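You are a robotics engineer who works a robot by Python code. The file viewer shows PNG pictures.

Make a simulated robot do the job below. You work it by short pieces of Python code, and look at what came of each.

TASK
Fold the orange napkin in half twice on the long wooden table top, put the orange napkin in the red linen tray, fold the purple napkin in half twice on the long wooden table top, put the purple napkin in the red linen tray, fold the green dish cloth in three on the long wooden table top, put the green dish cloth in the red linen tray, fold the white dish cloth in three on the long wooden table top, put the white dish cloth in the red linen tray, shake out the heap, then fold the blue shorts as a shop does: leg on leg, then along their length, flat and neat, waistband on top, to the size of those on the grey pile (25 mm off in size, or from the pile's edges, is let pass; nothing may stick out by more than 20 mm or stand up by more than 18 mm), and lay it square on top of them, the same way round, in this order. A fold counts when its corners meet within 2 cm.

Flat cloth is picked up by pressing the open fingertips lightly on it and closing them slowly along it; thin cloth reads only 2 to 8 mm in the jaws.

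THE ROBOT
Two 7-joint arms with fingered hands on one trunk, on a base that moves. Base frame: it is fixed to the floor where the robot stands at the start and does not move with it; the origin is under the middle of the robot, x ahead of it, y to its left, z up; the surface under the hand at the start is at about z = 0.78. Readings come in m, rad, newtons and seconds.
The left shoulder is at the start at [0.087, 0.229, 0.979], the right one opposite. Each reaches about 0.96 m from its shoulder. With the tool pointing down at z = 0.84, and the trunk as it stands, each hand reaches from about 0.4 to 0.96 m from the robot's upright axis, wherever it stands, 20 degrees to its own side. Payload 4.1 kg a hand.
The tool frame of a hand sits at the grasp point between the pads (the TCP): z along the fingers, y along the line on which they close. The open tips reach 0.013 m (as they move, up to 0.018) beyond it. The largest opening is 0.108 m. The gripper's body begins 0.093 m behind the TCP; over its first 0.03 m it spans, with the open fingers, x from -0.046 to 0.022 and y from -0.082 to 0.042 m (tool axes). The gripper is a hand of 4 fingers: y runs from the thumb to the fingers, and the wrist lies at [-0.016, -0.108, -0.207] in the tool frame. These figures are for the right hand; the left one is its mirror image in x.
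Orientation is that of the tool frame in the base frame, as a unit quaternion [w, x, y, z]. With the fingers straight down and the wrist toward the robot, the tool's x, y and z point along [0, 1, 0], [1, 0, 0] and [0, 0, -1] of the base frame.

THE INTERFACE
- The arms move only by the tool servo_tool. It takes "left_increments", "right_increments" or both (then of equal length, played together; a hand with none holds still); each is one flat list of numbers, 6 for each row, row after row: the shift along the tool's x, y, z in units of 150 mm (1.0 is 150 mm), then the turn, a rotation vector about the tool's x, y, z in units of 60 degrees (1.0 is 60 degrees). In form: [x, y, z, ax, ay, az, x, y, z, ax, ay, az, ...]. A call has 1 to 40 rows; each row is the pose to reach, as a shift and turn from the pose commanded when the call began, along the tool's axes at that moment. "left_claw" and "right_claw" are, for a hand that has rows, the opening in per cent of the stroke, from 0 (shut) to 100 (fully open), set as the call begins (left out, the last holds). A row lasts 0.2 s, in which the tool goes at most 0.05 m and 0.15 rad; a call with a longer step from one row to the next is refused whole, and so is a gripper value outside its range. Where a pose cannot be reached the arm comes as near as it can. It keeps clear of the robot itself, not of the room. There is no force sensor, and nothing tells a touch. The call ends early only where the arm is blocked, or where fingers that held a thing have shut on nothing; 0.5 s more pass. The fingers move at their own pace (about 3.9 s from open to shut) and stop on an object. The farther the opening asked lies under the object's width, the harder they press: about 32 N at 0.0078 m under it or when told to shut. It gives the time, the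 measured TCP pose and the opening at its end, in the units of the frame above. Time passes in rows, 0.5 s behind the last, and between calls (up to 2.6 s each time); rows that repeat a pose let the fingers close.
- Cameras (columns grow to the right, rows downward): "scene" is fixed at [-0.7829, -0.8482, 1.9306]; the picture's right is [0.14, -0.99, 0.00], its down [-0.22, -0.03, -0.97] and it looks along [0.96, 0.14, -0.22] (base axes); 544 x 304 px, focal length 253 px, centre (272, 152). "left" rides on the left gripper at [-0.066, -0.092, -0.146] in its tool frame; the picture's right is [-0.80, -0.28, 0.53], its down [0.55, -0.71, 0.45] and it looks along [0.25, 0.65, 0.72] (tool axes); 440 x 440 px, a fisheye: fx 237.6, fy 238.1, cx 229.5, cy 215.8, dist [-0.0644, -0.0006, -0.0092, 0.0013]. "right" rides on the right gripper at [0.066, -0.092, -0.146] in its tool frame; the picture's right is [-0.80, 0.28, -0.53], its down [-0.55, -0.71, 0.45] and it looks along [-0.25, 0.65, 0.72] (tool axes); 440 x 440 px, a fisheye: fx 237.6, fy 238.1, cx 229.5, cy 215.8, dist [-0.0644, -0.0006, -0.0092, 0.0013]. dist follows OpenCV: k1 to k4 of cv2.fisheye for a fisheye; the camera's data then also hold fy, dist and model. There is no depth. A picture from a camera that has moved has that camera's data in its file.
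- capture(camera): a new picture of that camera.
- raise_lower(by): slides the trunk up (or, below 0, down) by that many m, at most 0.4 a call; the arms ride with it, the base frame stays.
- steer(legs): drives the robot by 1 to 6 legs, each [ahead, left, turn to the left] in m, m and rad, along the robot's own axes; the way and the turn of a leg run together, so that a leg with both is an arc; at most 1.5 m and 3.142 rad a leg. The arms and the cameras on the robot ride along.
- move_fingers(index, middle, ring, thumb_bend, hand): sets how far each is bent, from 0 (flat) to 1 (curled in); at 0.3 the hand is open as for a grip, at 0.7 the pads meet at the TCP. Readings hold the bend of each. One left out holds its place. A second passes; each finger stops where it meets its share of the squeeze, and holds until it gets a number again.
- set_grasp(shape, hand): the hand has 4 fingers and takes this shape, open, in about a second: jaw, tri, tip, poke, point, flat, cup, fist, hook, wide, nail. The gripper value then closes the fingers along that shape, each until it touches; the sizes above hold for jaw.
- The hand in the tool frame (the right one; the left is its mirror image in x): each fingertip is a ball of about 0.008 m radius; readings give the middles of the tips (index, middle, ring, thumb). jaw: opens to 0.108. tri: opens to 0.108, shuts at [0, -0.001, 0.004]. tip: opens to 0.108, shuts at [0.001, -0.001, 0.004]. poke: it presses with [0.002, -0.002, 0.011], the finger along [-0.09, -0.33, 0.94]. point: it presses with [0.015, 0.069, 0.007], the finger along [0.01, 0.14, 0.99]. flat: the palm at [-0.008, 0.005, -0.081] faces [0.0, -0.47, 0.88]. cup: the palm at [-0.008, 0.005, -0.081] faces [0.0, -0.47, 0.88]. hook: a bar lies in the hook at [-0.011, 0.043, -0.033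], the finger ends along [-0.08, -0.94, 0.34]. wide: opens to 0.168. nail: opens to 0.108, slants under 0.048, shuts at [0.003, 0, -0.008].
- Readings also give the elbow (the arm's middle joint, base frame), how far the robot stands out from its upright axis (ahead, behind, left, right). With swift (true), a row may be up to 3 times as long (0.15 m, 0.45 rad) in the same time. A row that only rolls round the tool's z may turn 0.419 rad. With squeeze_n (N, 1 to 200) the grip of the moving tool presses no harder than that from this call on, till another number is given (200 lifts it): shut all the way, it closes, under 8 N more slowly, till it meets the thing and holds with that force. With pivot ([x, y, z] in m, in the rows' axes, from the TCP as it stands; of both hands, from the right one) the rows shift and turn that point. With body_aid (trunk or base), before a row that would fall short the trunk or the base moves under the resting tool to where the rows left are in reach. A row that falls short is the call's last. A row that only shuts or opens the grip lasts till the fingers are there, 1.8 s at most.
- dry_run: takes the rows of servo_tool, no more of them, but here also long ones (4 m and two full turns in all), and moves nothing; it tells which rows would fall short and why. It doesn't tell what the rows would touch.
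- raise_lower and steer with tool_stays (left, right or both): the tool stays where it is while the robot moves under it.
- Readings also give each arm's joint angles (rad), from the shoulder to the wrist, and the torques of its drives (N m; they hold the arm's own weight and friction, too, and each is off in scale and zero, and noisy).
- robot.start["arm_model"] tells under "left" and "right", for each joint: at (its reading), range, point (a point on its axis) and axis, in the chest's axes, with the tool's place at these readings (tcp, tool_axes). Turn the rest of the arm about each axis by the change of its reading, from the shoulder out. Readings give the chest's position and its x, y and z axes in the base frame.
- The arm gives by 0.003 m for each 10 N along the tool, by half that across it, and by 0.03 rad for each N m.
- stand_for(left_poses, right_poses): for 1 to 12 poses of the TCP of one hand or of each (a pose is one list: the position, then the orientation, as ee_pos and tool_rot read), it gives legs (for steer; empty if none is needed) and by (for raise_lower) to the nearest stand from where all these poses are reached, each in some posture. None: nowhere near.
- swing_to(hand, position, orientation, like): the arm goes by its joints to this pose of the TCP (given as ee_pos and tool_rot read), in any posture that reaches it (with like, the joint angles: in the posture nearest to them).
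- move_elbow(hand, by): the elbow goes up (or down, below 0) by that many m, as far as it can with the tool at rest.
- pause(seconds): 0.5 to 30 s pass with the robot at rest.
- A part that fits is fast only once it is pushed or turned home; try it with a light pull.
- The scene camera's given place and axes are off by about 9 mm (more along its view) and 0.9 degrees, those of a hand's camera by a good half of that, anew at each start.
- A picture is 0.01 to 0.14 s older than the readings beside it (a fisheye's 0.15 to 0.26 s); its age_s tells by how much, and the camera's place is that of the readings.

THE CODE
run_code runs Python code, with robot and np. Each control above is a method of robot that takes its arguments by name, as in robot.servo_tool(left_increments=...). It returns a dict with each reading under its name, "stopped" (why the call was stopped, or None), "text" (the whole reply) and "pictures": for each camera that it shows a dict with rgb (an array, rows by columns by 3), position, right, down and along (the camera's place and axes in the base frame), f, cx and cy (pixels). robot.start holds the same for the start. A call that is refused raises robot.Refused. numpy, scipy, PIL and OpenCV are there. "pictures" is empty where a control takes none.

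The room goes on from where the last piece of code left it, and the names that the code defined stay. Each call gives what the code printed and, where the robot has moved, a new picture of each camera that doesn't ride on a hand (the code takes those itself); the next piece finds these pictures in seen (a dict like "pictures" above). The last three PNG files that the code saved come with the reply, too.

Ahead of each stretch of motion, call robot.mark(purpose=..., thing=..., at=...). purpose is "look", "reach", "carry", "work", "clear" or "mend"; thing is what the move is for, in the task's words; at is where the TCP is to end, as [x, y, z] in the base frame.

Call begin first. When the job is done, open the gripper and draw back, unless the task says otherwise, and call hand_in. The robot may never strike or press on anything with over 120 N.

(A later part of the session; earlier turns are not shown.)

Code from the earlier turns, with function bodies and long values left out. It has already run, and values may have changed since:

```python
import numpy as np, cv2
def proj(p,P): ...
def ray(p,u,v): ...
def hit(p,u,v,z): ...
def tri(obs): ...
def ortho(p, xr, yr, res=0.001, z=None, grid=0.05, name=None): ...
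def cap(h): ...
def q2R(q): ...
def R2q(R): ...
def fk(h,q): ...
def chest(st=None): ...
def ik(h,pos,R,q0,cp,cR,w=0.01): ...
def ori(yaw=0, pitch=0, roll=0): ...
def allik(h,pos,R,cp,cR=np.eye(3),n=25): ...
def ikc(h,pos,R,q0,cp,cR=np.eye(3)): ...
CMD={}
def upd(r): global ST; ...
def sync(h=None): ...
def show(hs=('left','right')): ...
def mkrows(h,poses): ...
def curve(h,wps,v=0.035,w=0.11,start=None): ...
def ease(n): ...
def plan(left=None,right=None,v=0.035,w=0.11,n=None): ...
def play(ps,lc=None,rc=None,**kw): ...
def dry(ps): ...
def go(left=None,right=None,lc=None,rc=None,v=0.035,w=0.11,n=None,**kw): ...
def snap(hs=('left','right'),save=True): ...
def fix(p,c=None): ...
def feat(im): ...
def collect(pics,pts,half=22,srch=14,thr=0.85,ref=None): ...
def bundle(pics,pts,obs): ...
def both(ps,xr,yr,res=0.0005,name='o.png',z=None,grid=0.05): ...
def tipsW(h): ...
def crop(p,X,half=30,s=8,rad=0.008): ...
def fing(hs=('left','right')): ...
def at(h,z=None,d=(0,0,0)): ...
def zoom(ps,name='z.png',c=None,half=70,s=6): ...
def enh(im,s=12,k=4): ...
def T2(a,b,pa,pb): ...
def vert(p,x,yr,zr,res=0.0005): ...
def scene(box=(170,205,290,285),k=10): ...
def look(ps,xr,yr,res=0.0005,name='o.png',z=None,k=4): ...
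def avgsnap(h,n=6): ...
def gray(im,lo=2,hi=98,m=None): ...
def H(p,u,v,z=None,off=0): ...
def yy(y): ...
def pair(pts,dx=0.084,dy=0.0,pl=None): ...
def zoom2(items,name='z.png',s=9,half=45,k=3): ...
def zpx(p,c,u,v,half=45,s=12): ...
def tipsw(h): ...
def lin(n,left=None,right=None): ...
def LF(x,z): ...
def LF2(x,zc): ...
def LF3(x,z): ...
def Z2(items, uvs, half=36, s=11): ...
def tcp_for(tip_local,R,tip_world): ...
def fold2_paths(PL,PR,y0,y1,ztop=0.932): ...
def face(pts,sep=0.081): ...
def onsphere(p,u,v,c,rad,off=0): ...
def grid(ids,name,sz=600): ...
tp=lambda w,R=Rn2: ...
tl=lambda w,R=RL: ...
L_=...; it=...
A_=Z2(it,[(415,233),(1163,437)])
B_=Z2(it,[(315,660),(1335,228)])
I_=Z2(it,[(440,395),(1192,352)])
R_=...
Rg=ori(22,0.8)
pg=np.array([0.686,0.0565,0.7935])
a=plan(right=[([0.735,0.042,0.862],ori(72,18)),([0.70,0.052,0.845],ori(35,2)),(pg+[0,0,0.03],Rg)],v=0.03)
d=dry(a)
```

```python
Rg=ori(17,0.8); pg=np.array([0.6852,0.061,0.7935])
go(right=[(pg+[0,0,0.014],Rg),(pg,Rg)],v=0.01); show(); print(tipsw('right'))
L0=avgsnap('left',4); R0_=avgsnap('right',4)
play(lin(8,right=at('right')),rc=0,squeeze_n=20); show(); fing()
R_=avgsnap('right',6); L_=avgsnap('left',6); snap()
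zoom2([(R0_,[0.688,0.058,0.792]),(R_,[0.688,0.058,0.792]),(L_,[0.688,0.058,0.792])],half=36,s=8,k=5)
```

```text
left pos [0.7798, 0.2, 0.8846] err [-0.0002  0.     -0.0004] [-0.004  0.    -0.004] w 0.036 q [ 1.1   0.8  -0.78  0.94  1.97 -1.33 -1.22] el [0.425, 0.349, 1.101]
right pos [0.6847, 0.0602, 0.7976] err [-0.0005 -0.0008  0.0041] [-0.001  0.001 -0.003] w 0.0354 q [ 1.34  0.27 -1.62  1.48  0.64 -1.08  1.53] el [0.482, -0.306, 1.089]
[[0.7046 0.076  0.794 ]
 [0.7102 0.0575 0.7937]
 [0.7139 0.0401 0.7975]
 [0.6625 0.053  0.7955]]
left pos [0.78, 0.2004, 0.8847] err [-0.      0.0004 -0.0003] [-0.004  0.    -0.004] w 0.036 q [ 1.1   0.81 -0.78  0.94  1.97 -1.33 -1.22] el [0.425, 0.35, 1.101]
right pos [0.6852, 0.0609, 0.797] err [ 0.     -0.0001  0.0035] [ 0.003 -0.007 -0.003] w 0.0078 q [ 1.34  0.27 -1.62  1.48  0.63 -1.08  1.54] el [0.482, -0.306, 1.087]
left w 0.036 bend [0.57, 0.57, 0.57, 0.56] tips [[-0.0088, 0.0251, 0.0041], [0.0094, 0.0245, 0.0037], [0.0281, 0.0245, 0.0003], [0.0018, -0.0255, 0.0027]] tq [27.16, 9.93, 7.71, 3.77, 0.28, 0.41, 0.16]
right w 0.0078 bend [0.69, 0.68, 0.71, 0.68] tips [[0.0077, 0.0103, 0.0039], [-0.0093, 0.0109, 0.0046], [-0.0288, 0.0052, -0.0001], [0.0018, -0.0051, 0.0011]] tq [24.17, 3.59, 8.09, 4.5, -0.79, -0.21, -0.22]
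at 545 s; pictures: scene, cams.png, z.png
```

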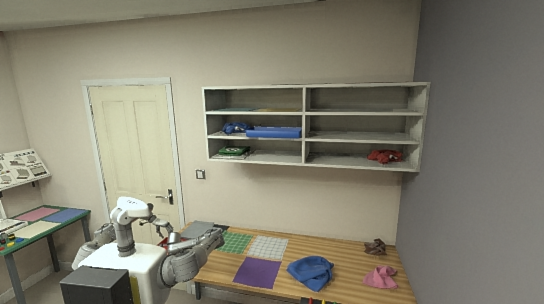

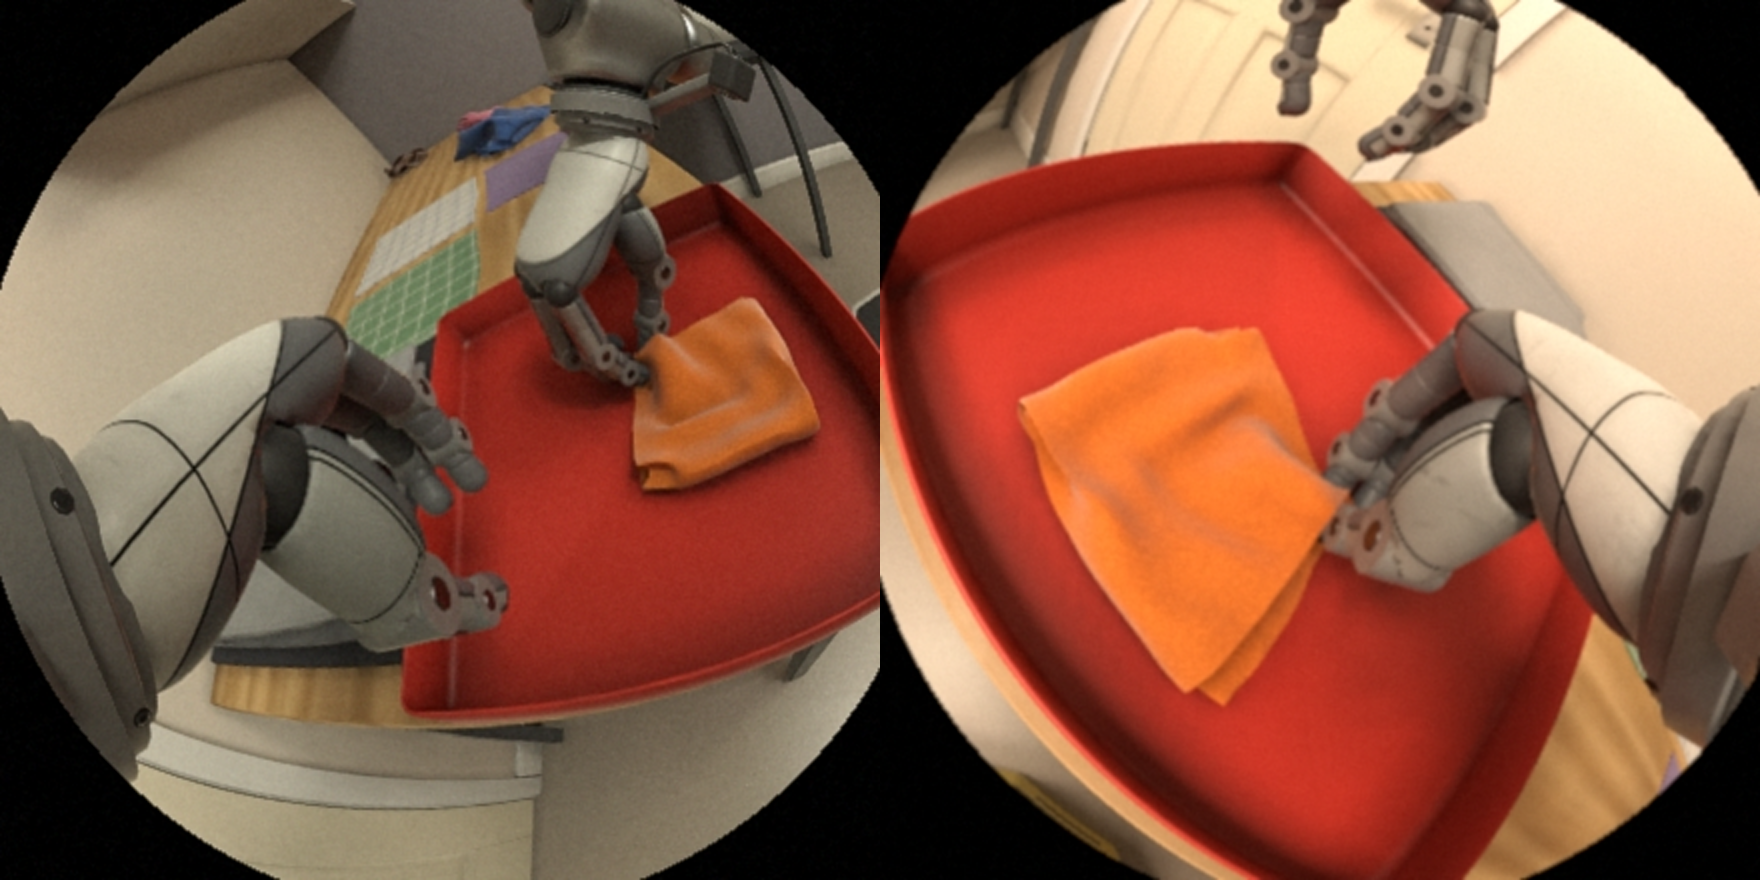

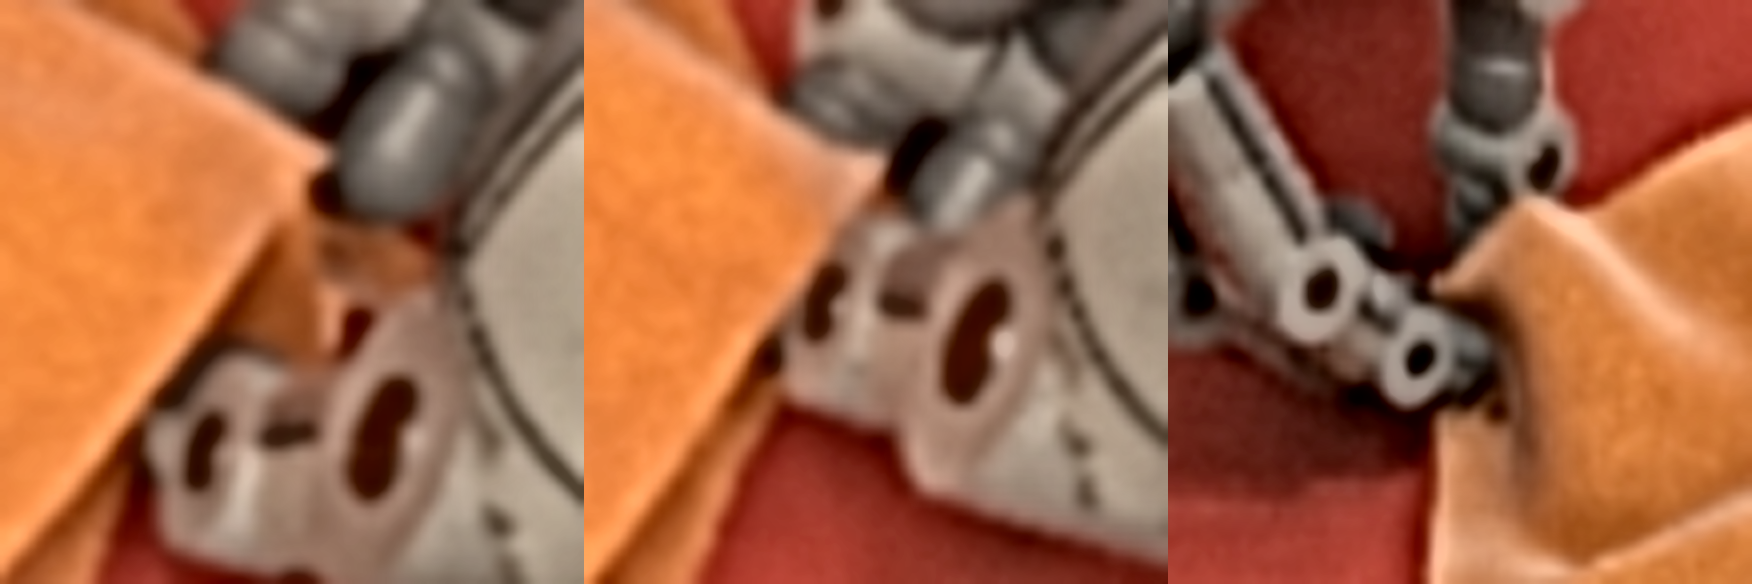

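```python
look([R_,L_],(0.56,0.76),(0.0,0.20),res=0.00025,z=0.793)
T2(L_,R_,(750,297),(1187,692)); T2(L_,R_,(662,335),(1312,545)); T2(L_,R_,(637,356),(1350,492))
```

```text
[0.592 0.063 0.795] 0.0022
[0.665 0.063 0.801] 0.0035
[0.691 0.068 0.804] 0.0005
at 545 s; pictures: o.png
```

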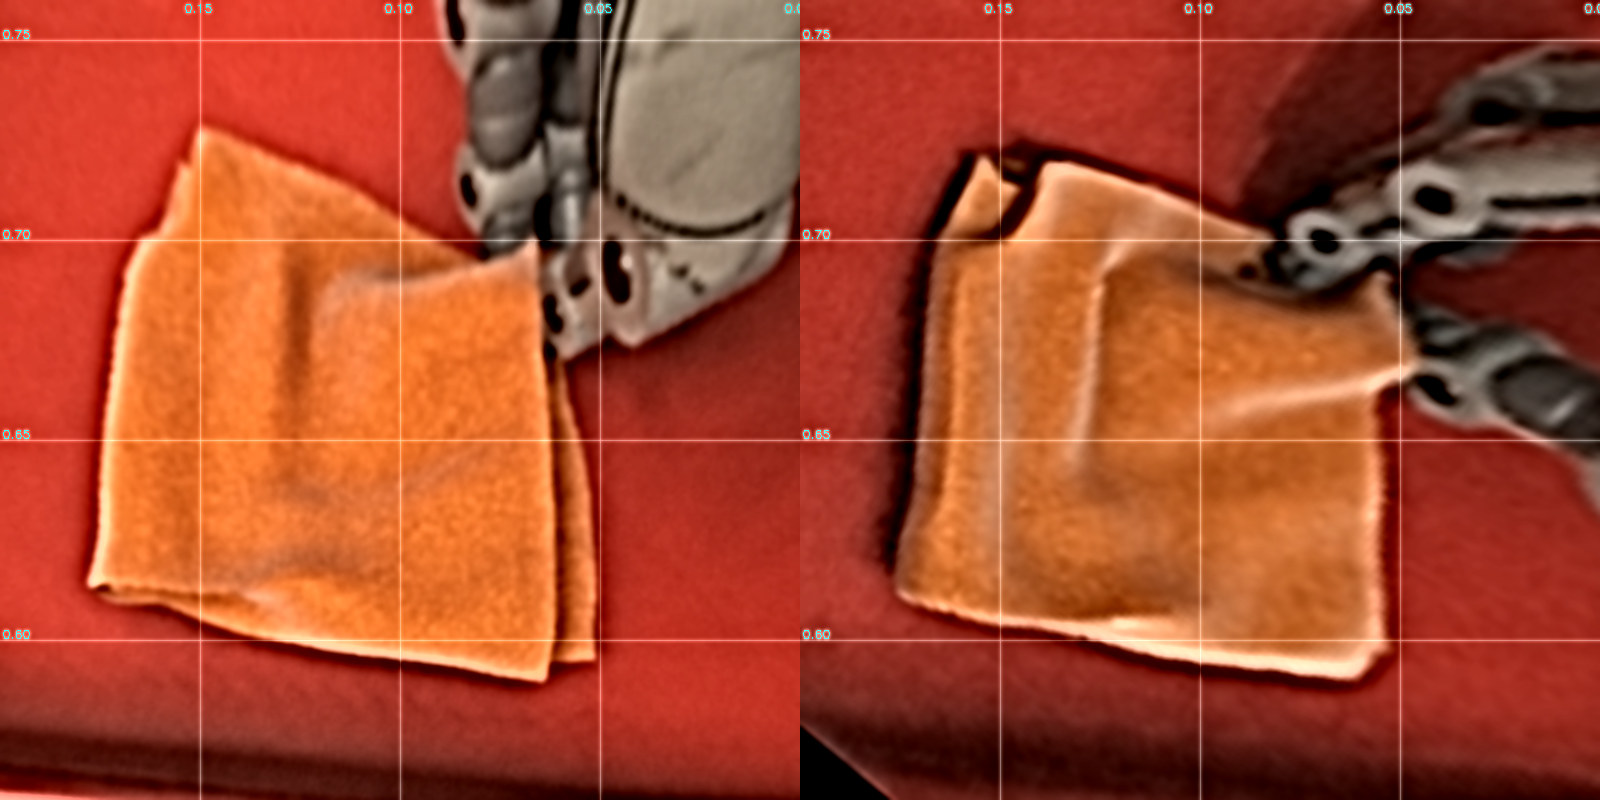

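```python
import inspect
show()
```

```text
left pos [0.78, 0.2004, 0.8847] err [-0.      0.0004 -0.0003] [-0.004  0.    -0.004] w 0.036 q [ 1.1   0.81 -0.78  0.94  1.97 -1.33 -1.22] el [0.425, 0.35, 1.101]
right pos [0.6852, 0.0609, 0.797] err [ 0.     -0.0001  0.0035] [ 0.003 -0.007 -0.003] w 0.0078 q [ 1.34  0.27 -1.62  1.48  0.63 -1.08  1.54] el [0.482, -0.306, 1.087]
at 545 s; pictures: none, as the robot has not moved
```

```python
L,R=snap()
La=avgsnap('left',4); Ra=avgsnap('right',4)
look([La,Ra],(0.54,0.84),(-0.08,0.28),res=0.0005,z=0.80)
scene()
```

```text
at 545 s; pictures: cams.png, o.png, s.png
```

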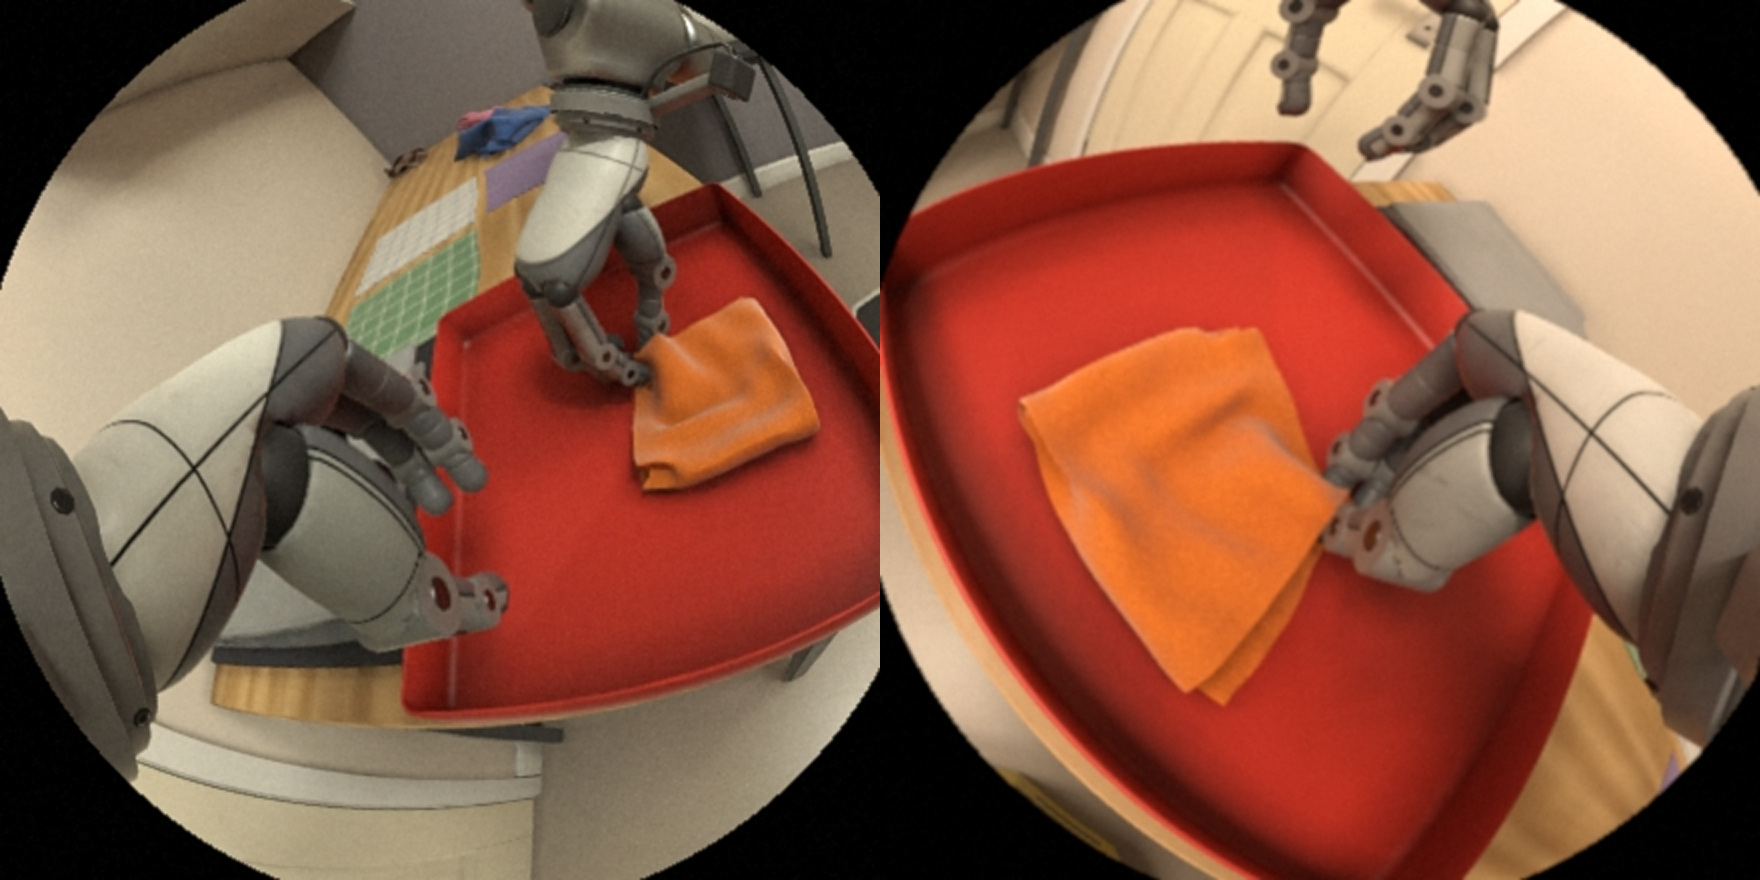

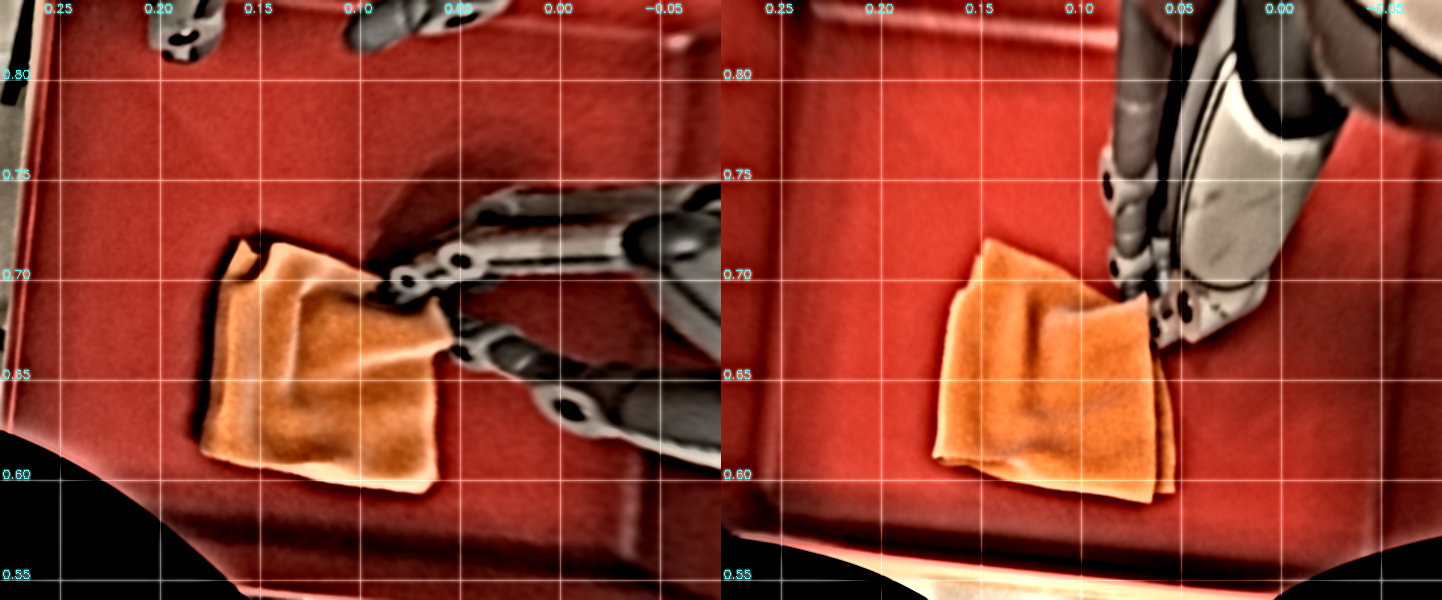

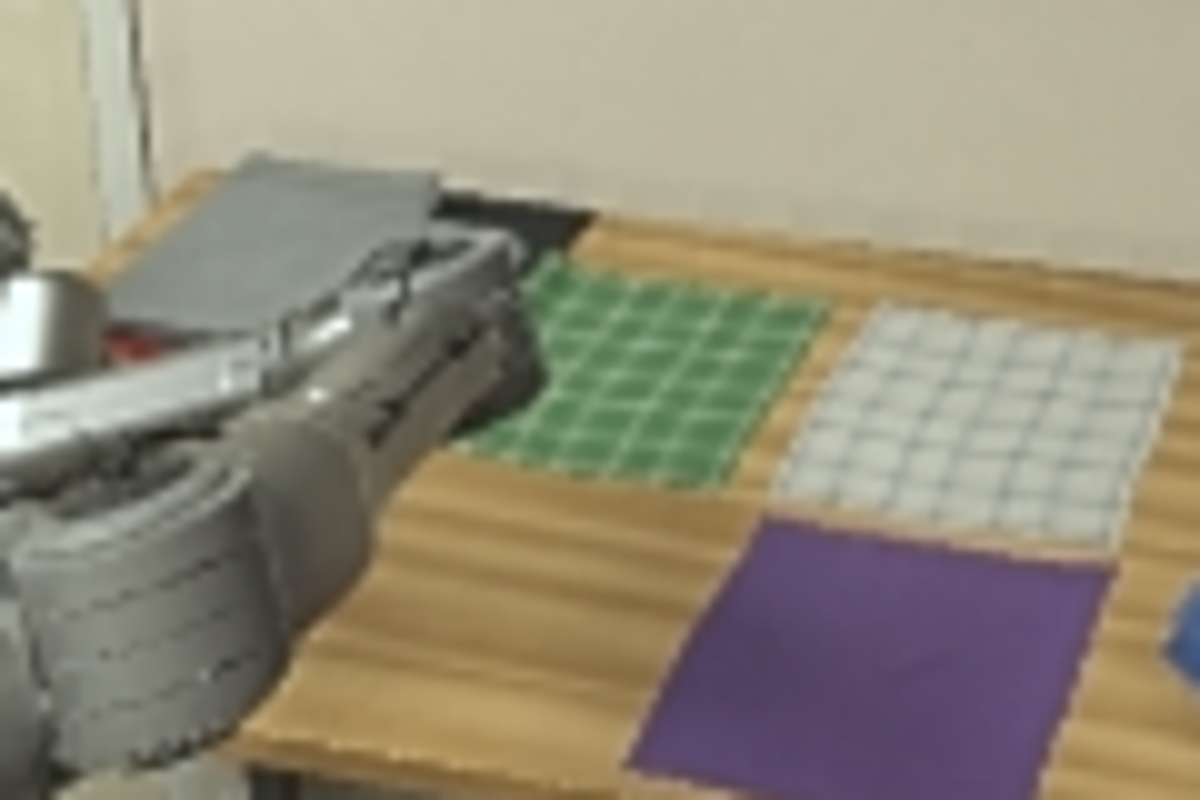

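```python
robot.mark(purpose='mend',thing='orange napkin',at=[0.657,0.084,0.82])
Rl=ori(-90,27)
ps=plan(left=[([0.70,0.125,0.86],ori(-87,22)),([0.657,0.086,0.826],Rl)],right=[([0.697,0.061,0.796],CMD['right'][1])],v=0.02)
d=dry(ps)
if 'every row is in reach' in d['text']:
    r=play(ps,lc=0); show(); fing(); print(tipsw('left'),tipsw('right'))
    L,R=snap()
```

```text
every row is in reach
left fingertips at the last pose, as now bent (base frame): [[0.648, 0.061, 0.834], [0.667, 0.061, 0.834], [0.685, 0.063, 0.837], [0.659, 0.107, 0.811]]
right fingertips at the last pose, as now bent (base frame): [[0.705, 0.071, 0.792], [0.711, 0.055, 0.792], [0.711, 0.035, 0.796], [0.692, 0.061, 0.795]]
left pos [0.6598, 0.0904, 0.8307] err [0.0028 0.0044 0.0047] [-0.024  0.002  0.018] w 0.0 q [ 0.75  0.86 -0.67  1.44  2.15 -1.12 -1.26] el [0.349, 0.397, 1.012]
right pos [0.6958, 0.0585, 0.7965] err [-0.0012 -0.0025  0.0005] [ 0.029 -0.029  0.012] w 0.0071 q [ 1.32  0.29 -1.62  1.46  0.59 -1.03  1.54] el [0.481, -0.312, 1.083]
left w 0.0 bend [0.7, 0.72, 0.71, 0.7] tips [[-0.0089, 0.004, 0.0042], [0.0105, 0.0001, 0.0035], [0.0269, 0.0042, 0.0001], [-0.0013, -0.0063, 0.0031]] tq [17.21, 0.87, 3.59, 9.8, 2.01, -1.66, -0.08]
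right w 0.0071 bend [0.69, 0.69, 0.71, 0.68] tips [[0.0066, 0.0095, 0.0043], [-0.0103, 0.0102, 0.0048], [-0.0288, 0.0052, -0.0001], [0.0018, -0.0051, 0.0011]] tq [30.85, 0.56, 12.02, 3.84, -2.6, 0.92, 0.4]
[[0.651  0.0847 0.8289]
 [0.6703 0.0888 0.8276]
 [0.6868 0.0871 0.8325]
 [0.6584 0.0944 0.825 ]] [[0.703  0.0678 0.7928]
 [0.7088 0.0519 0.792 ]
 [0.7095 0.0326 0.7963]
 [0.6904 0.0587 0.7952]]
at 548 s; pictures: scene, cams.png
```

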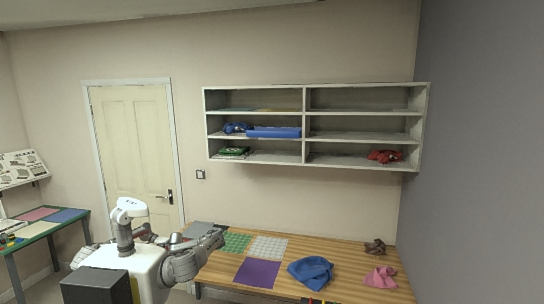

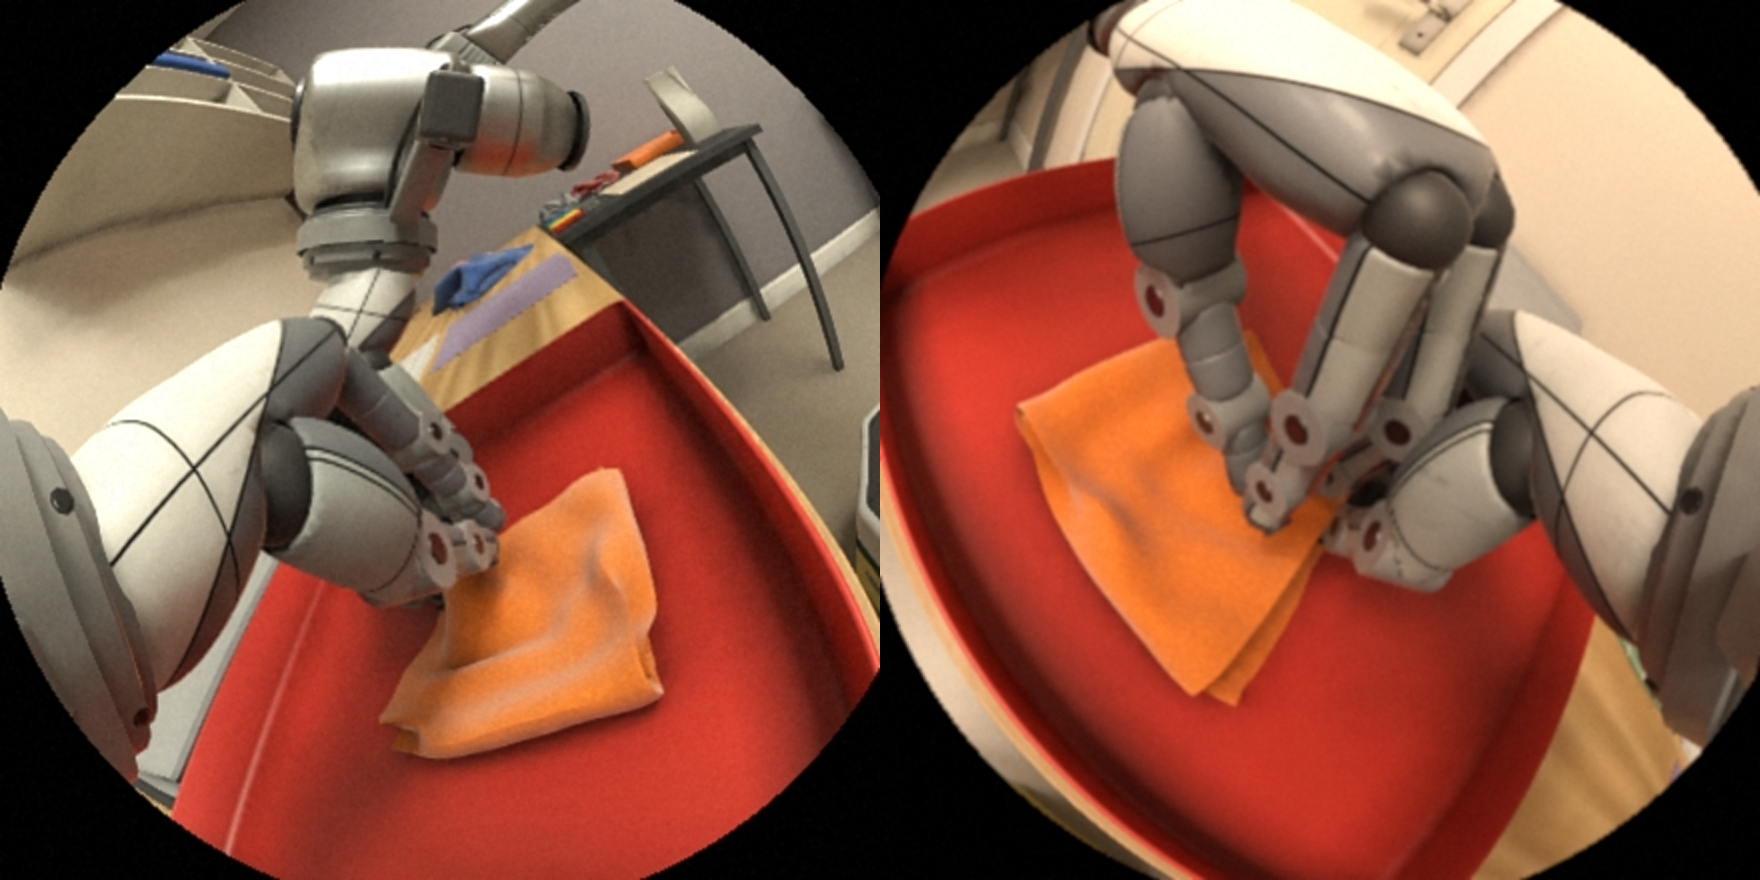

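```python
robot.mark(purpose='mend',thing='orange napkin',at=[0.652,0.097,0.806])
Rl=ori(-84,24)
ps=plan(left=[([0.655,0.097,0.822],ori(-87,26)),([0.652,0.097,0.807],Rl)],v=0.012)
r=play(ps); show(); fing(); print(tipsw('left'),tipsw('right'))
L,R=snap()
```

```text
left pos [0.6514, 0.097, 0.8069] err [-0.0006  0.     -0.0001] [-0.003  0.001 -0.003] w 0.0 q [ 0.72  0.91 -0.74  1.55  2.07 -0.97 -1.17] el [0.334, 0.412, 1.015]
right pos [0.697, 0.0602, 0.7977] err [ 0.     -0.0008  0.0017] [ 0.003 -0.004 -0.003] w 0.0041 q [ 1.34  0.26 -1.61  1.44  0.65 -1.05  1.51] el [0.482, -0.303, 1.088]
left w 0.0 bend [0.68, 0.72, 0.72, 0.71] tips [[-0.0044, 0.0048, 0.0049], [0.0105, 0.0001, 0.0035], [0.028, 0.0008, -0.0001], [-0.0013, -0.005, 0.0018]] tq [20.15, 10.35, 9.58, 4.83, 0.27, 0.52, 0.05]
right w 0.0041 bend [0.69, 0.68, 0.71, 0.69] tips [[0.0099, 0.0105, 0.0044], [-0.0103, 0.0102, 0.0048], [-0.0277, 0.0043, 0.0001], [0.0018, -0.0051, 0.0011]] tq [25.75, 2.32, 8.65, 4.29, -1.11, 0.03, -0.13]
[[0.6477 0.0902 0.8044]
 [0.662  0.0966 0.8037]
 [0.6793 0.0992 0.8073]
 [0.6497 0.1007 0.8032]] [[0.7043 0.0727 0.7935]
 [0.7098 0.0533 0.7931]
 [0.7091 0.0349 0.7976]
 [0.6916 0.0605 0.7965]]
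at 549 s; pictures: scene, cams.png
```

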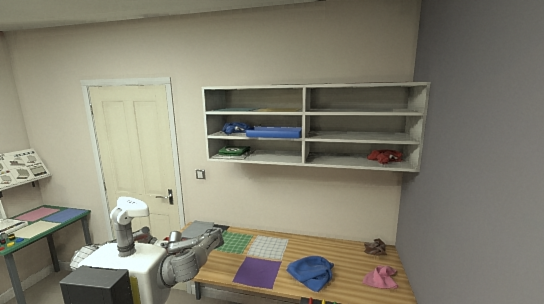

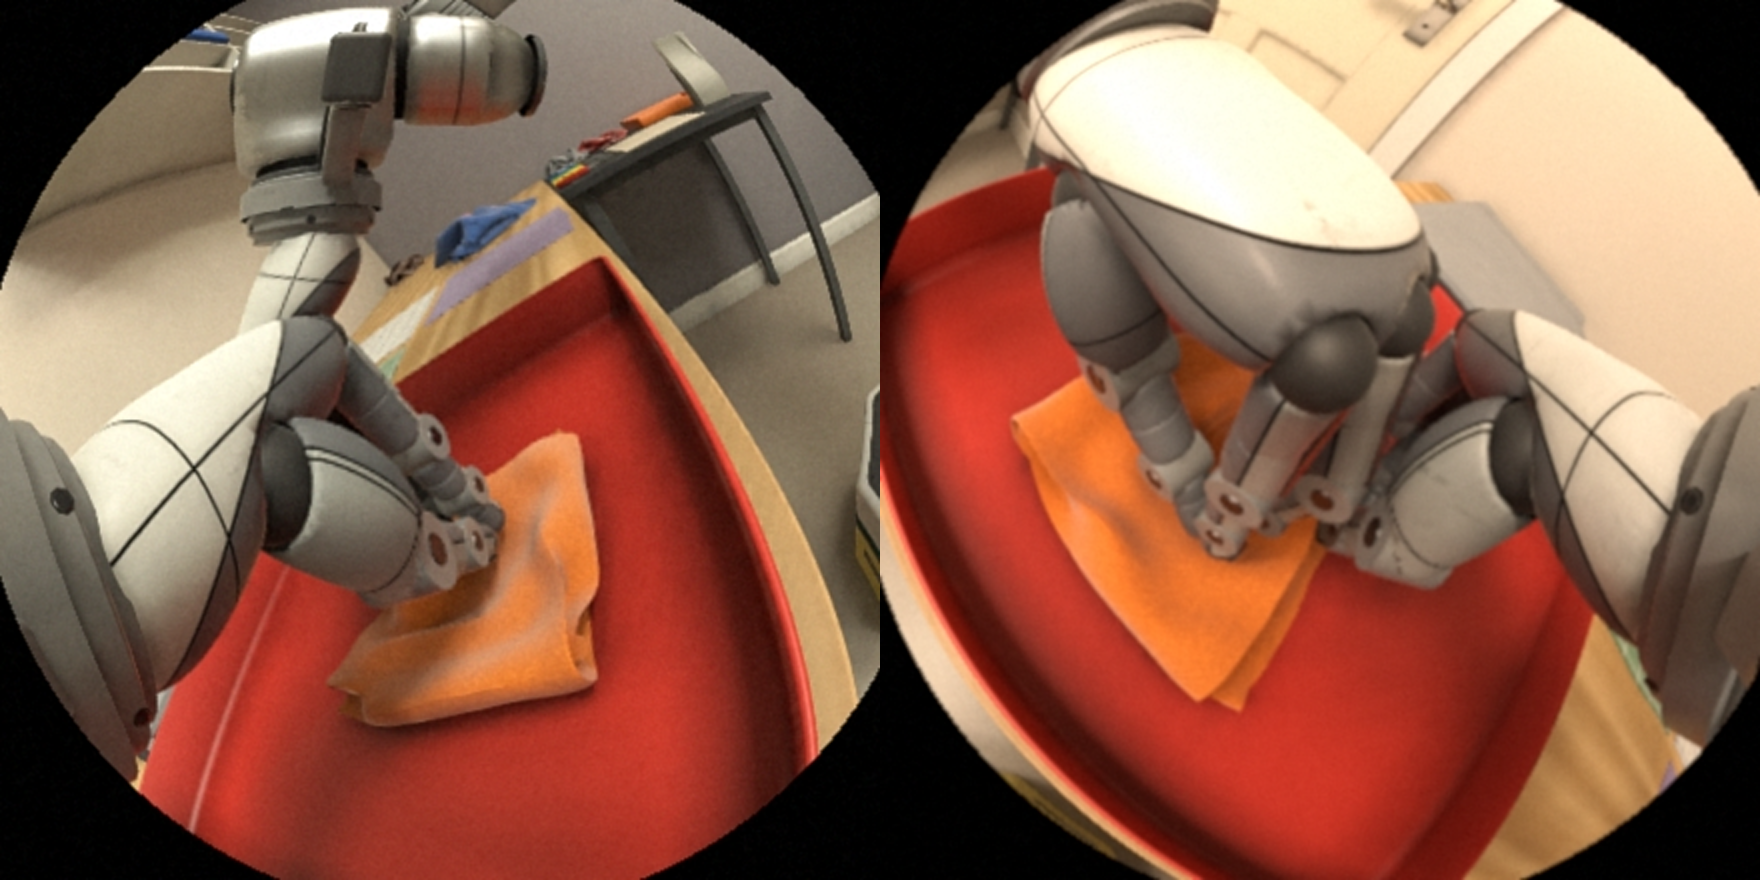

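```python
robot.mark(purpose='mend',thing='orange napkin',at=[0.628,0.095,0.802])
ps=plan(left=[([0.651,0.097,0.8025],Rl),([0.628,0.094,0.8015],Rl)],v=0.008)
r=play(ps); show(); fing(); print(tipsw('left'),tipsw('right'))
L,R=snap()
look([L,R],(0.54,0.78),(-0.02,0.22),res=0.0004,z=0.797)
```

```text
left pos [0.628, 0.0937, 0.8021] err [ 0.     -0.0003  0.0006] [-0.003 -0.001 -0.002] w 0.0 q [ 0.67  0.94 -0.74  1.64  2.05 -0.93 -1.14] el [0.318, 0.424, 1.012]
right pos [0.6969, 0.0604, 0.7977] err [-0.0001 -0.0006  0.0017] [ 0.003 -0.004 -0.003] w 0.0041 q [ 1.34  0.26 -1.61  1.44  0.65 -1.05  1.51] el [0.482, -0.303, 1.088]
left w 0.0 bend [0.67, 0.73, 0.72, 0.71] tips [[-0.0072, 0.0048, 0.0047], [0.0118, -0.0017, 0.002], [0.028, 0.0008, -0.0001], [-0.0026, -0.0035, 0.0016]] tq [19.97, 10.13, 9.22, 4.16, 0.36, 0.29, 0.14]
right w 0.0041 bend [0.69, 0.68, 0.71, 0.69] tips [[0.0099, 0.0105, 0.0044], [-0.0103, 0.0102, 0.0048], [-0.0277, 0.0043, 0.0001], [0.0018, -0.0051, 0.0011]] tq [25.56, 2.47, 8.79, 4.56, -1.32, -0.04, -0.1]
[[0.6215 0.0867 0.7998]
 [0.6397 0.0956 0.7996]
 [0.6559 0.0959 0.8025]
 [0.6252 0.096  0.7992]] [[0.7042 0.0729 0.7935]
 [0.7097 0.0535 0.7931]
 [0.709  0.0351 0.7976]
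 [0.6915 0.0607 0.7965]]
at 551 s; pictures: scene, cams.png, o.png
```

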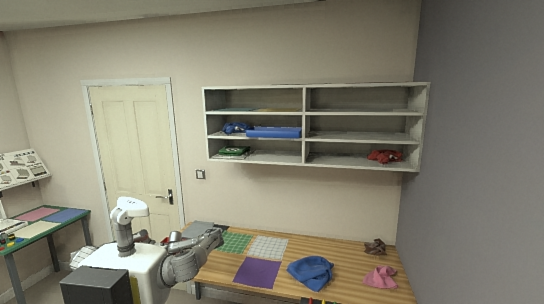

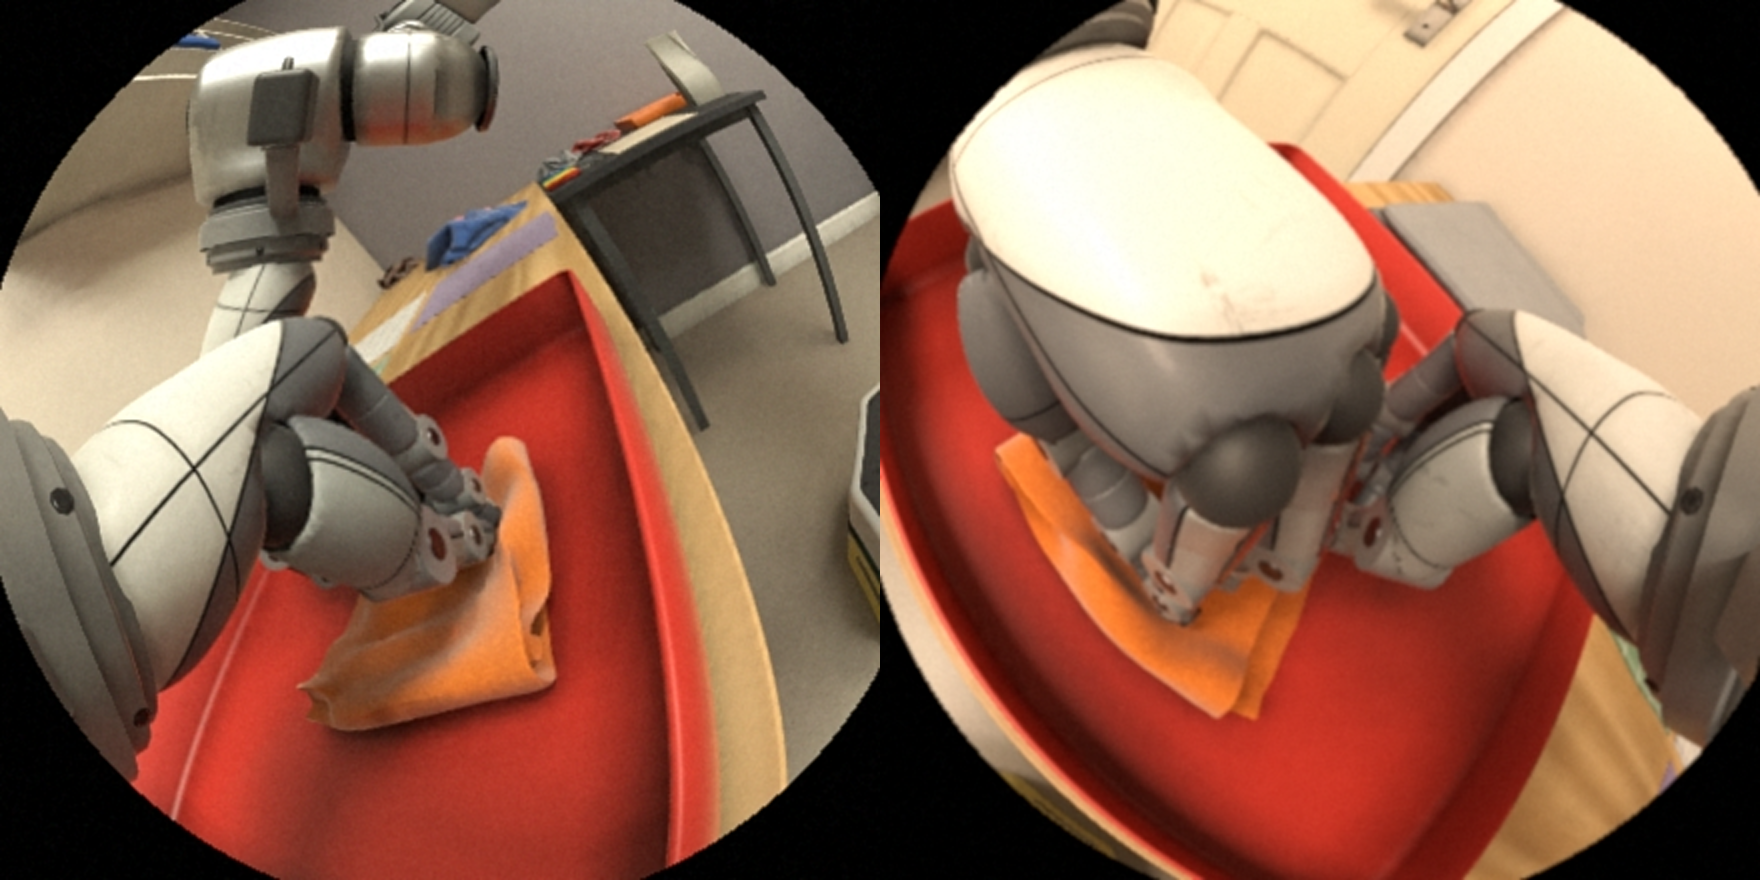

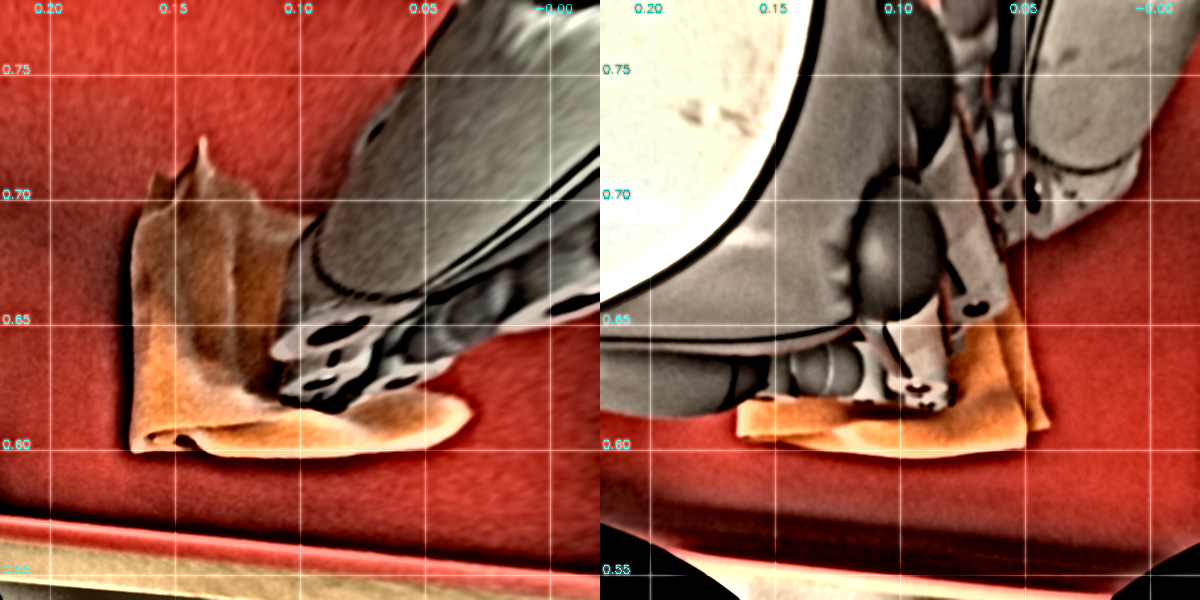

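```python
robot.mark(purpose='mend',thing='orange napkin',at=[0.607,0.092,0.801])
Rl=ori(-84,27)
ps=plan(left=[([0.607,0.092,0.801],Rl)],v=0.008)
r=play(ps); show(); fing(); print(tipsw('left'),tipsw('right'))
L,R=snap()
look([L,R],(0.54,0.78),(-0.02,0.22),res=0.0004,z=0.797)
```

```text
left pos [0.6065, 0.0919, 0.801] err [-0.0005 -0.0001  0.    ] [ 0.002  0.003 -0.   ] w 0.0 q [ 0.62  0.97 -0.73  1.7   2.09 -0.89 -1.17] el [0.3, 0.436, 1.008]
right pos [0.6968, 0.0606, 0.7978] err [-0.0002 -0.0004  0.0018] [ 0.004 -0.003 -0.001] w 0.0041 q [ 1.34  0.27 -1.61  1.44  0.65 -1.05  1.51] el [0.482, -0.303, 1.088]
left w 0.0 bend [0.67, 0.73, 0.72, 0.71] tips [[-0.0072, 0.0048, 0.0047], [0.0118, -0.0017, 0.002], [0.028, 0.0008, -0.0001], [-0.0026, -0.0035, 0.0016]] tq [19.41, 10.63, 8.9, 4.47, 0.39, 0.32, 0.21]
right w 0.0041 bend [0.69, 0.68, 0.71, 0.69] tips [[0.0099, 0.0105, 0.0044], [-0.0103, 0.0102, 0.0048], [-0.0277, 0.0043, 0.0001], [0.0018, -0.0051, 0.0011]] tq [26.29, 3.28, 8.74, 4.36, -1.51, -0.02, -0.15]
[[0.6    0.0848 0.799 ]
 [0.6182 0.0937 0.7984]
 [0.6344 0.0942 0.8014]
 [0.6037 0.094  0.798 ]] [[0.704  0.0732 0.7936]
 [0.7096 0.0538 0.7931]
 [0.709  0.0354 0.7977]
 [0.6914 0.0608 0.7966]]
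at 553 s; pictures: scene, cams.png, o.png
```

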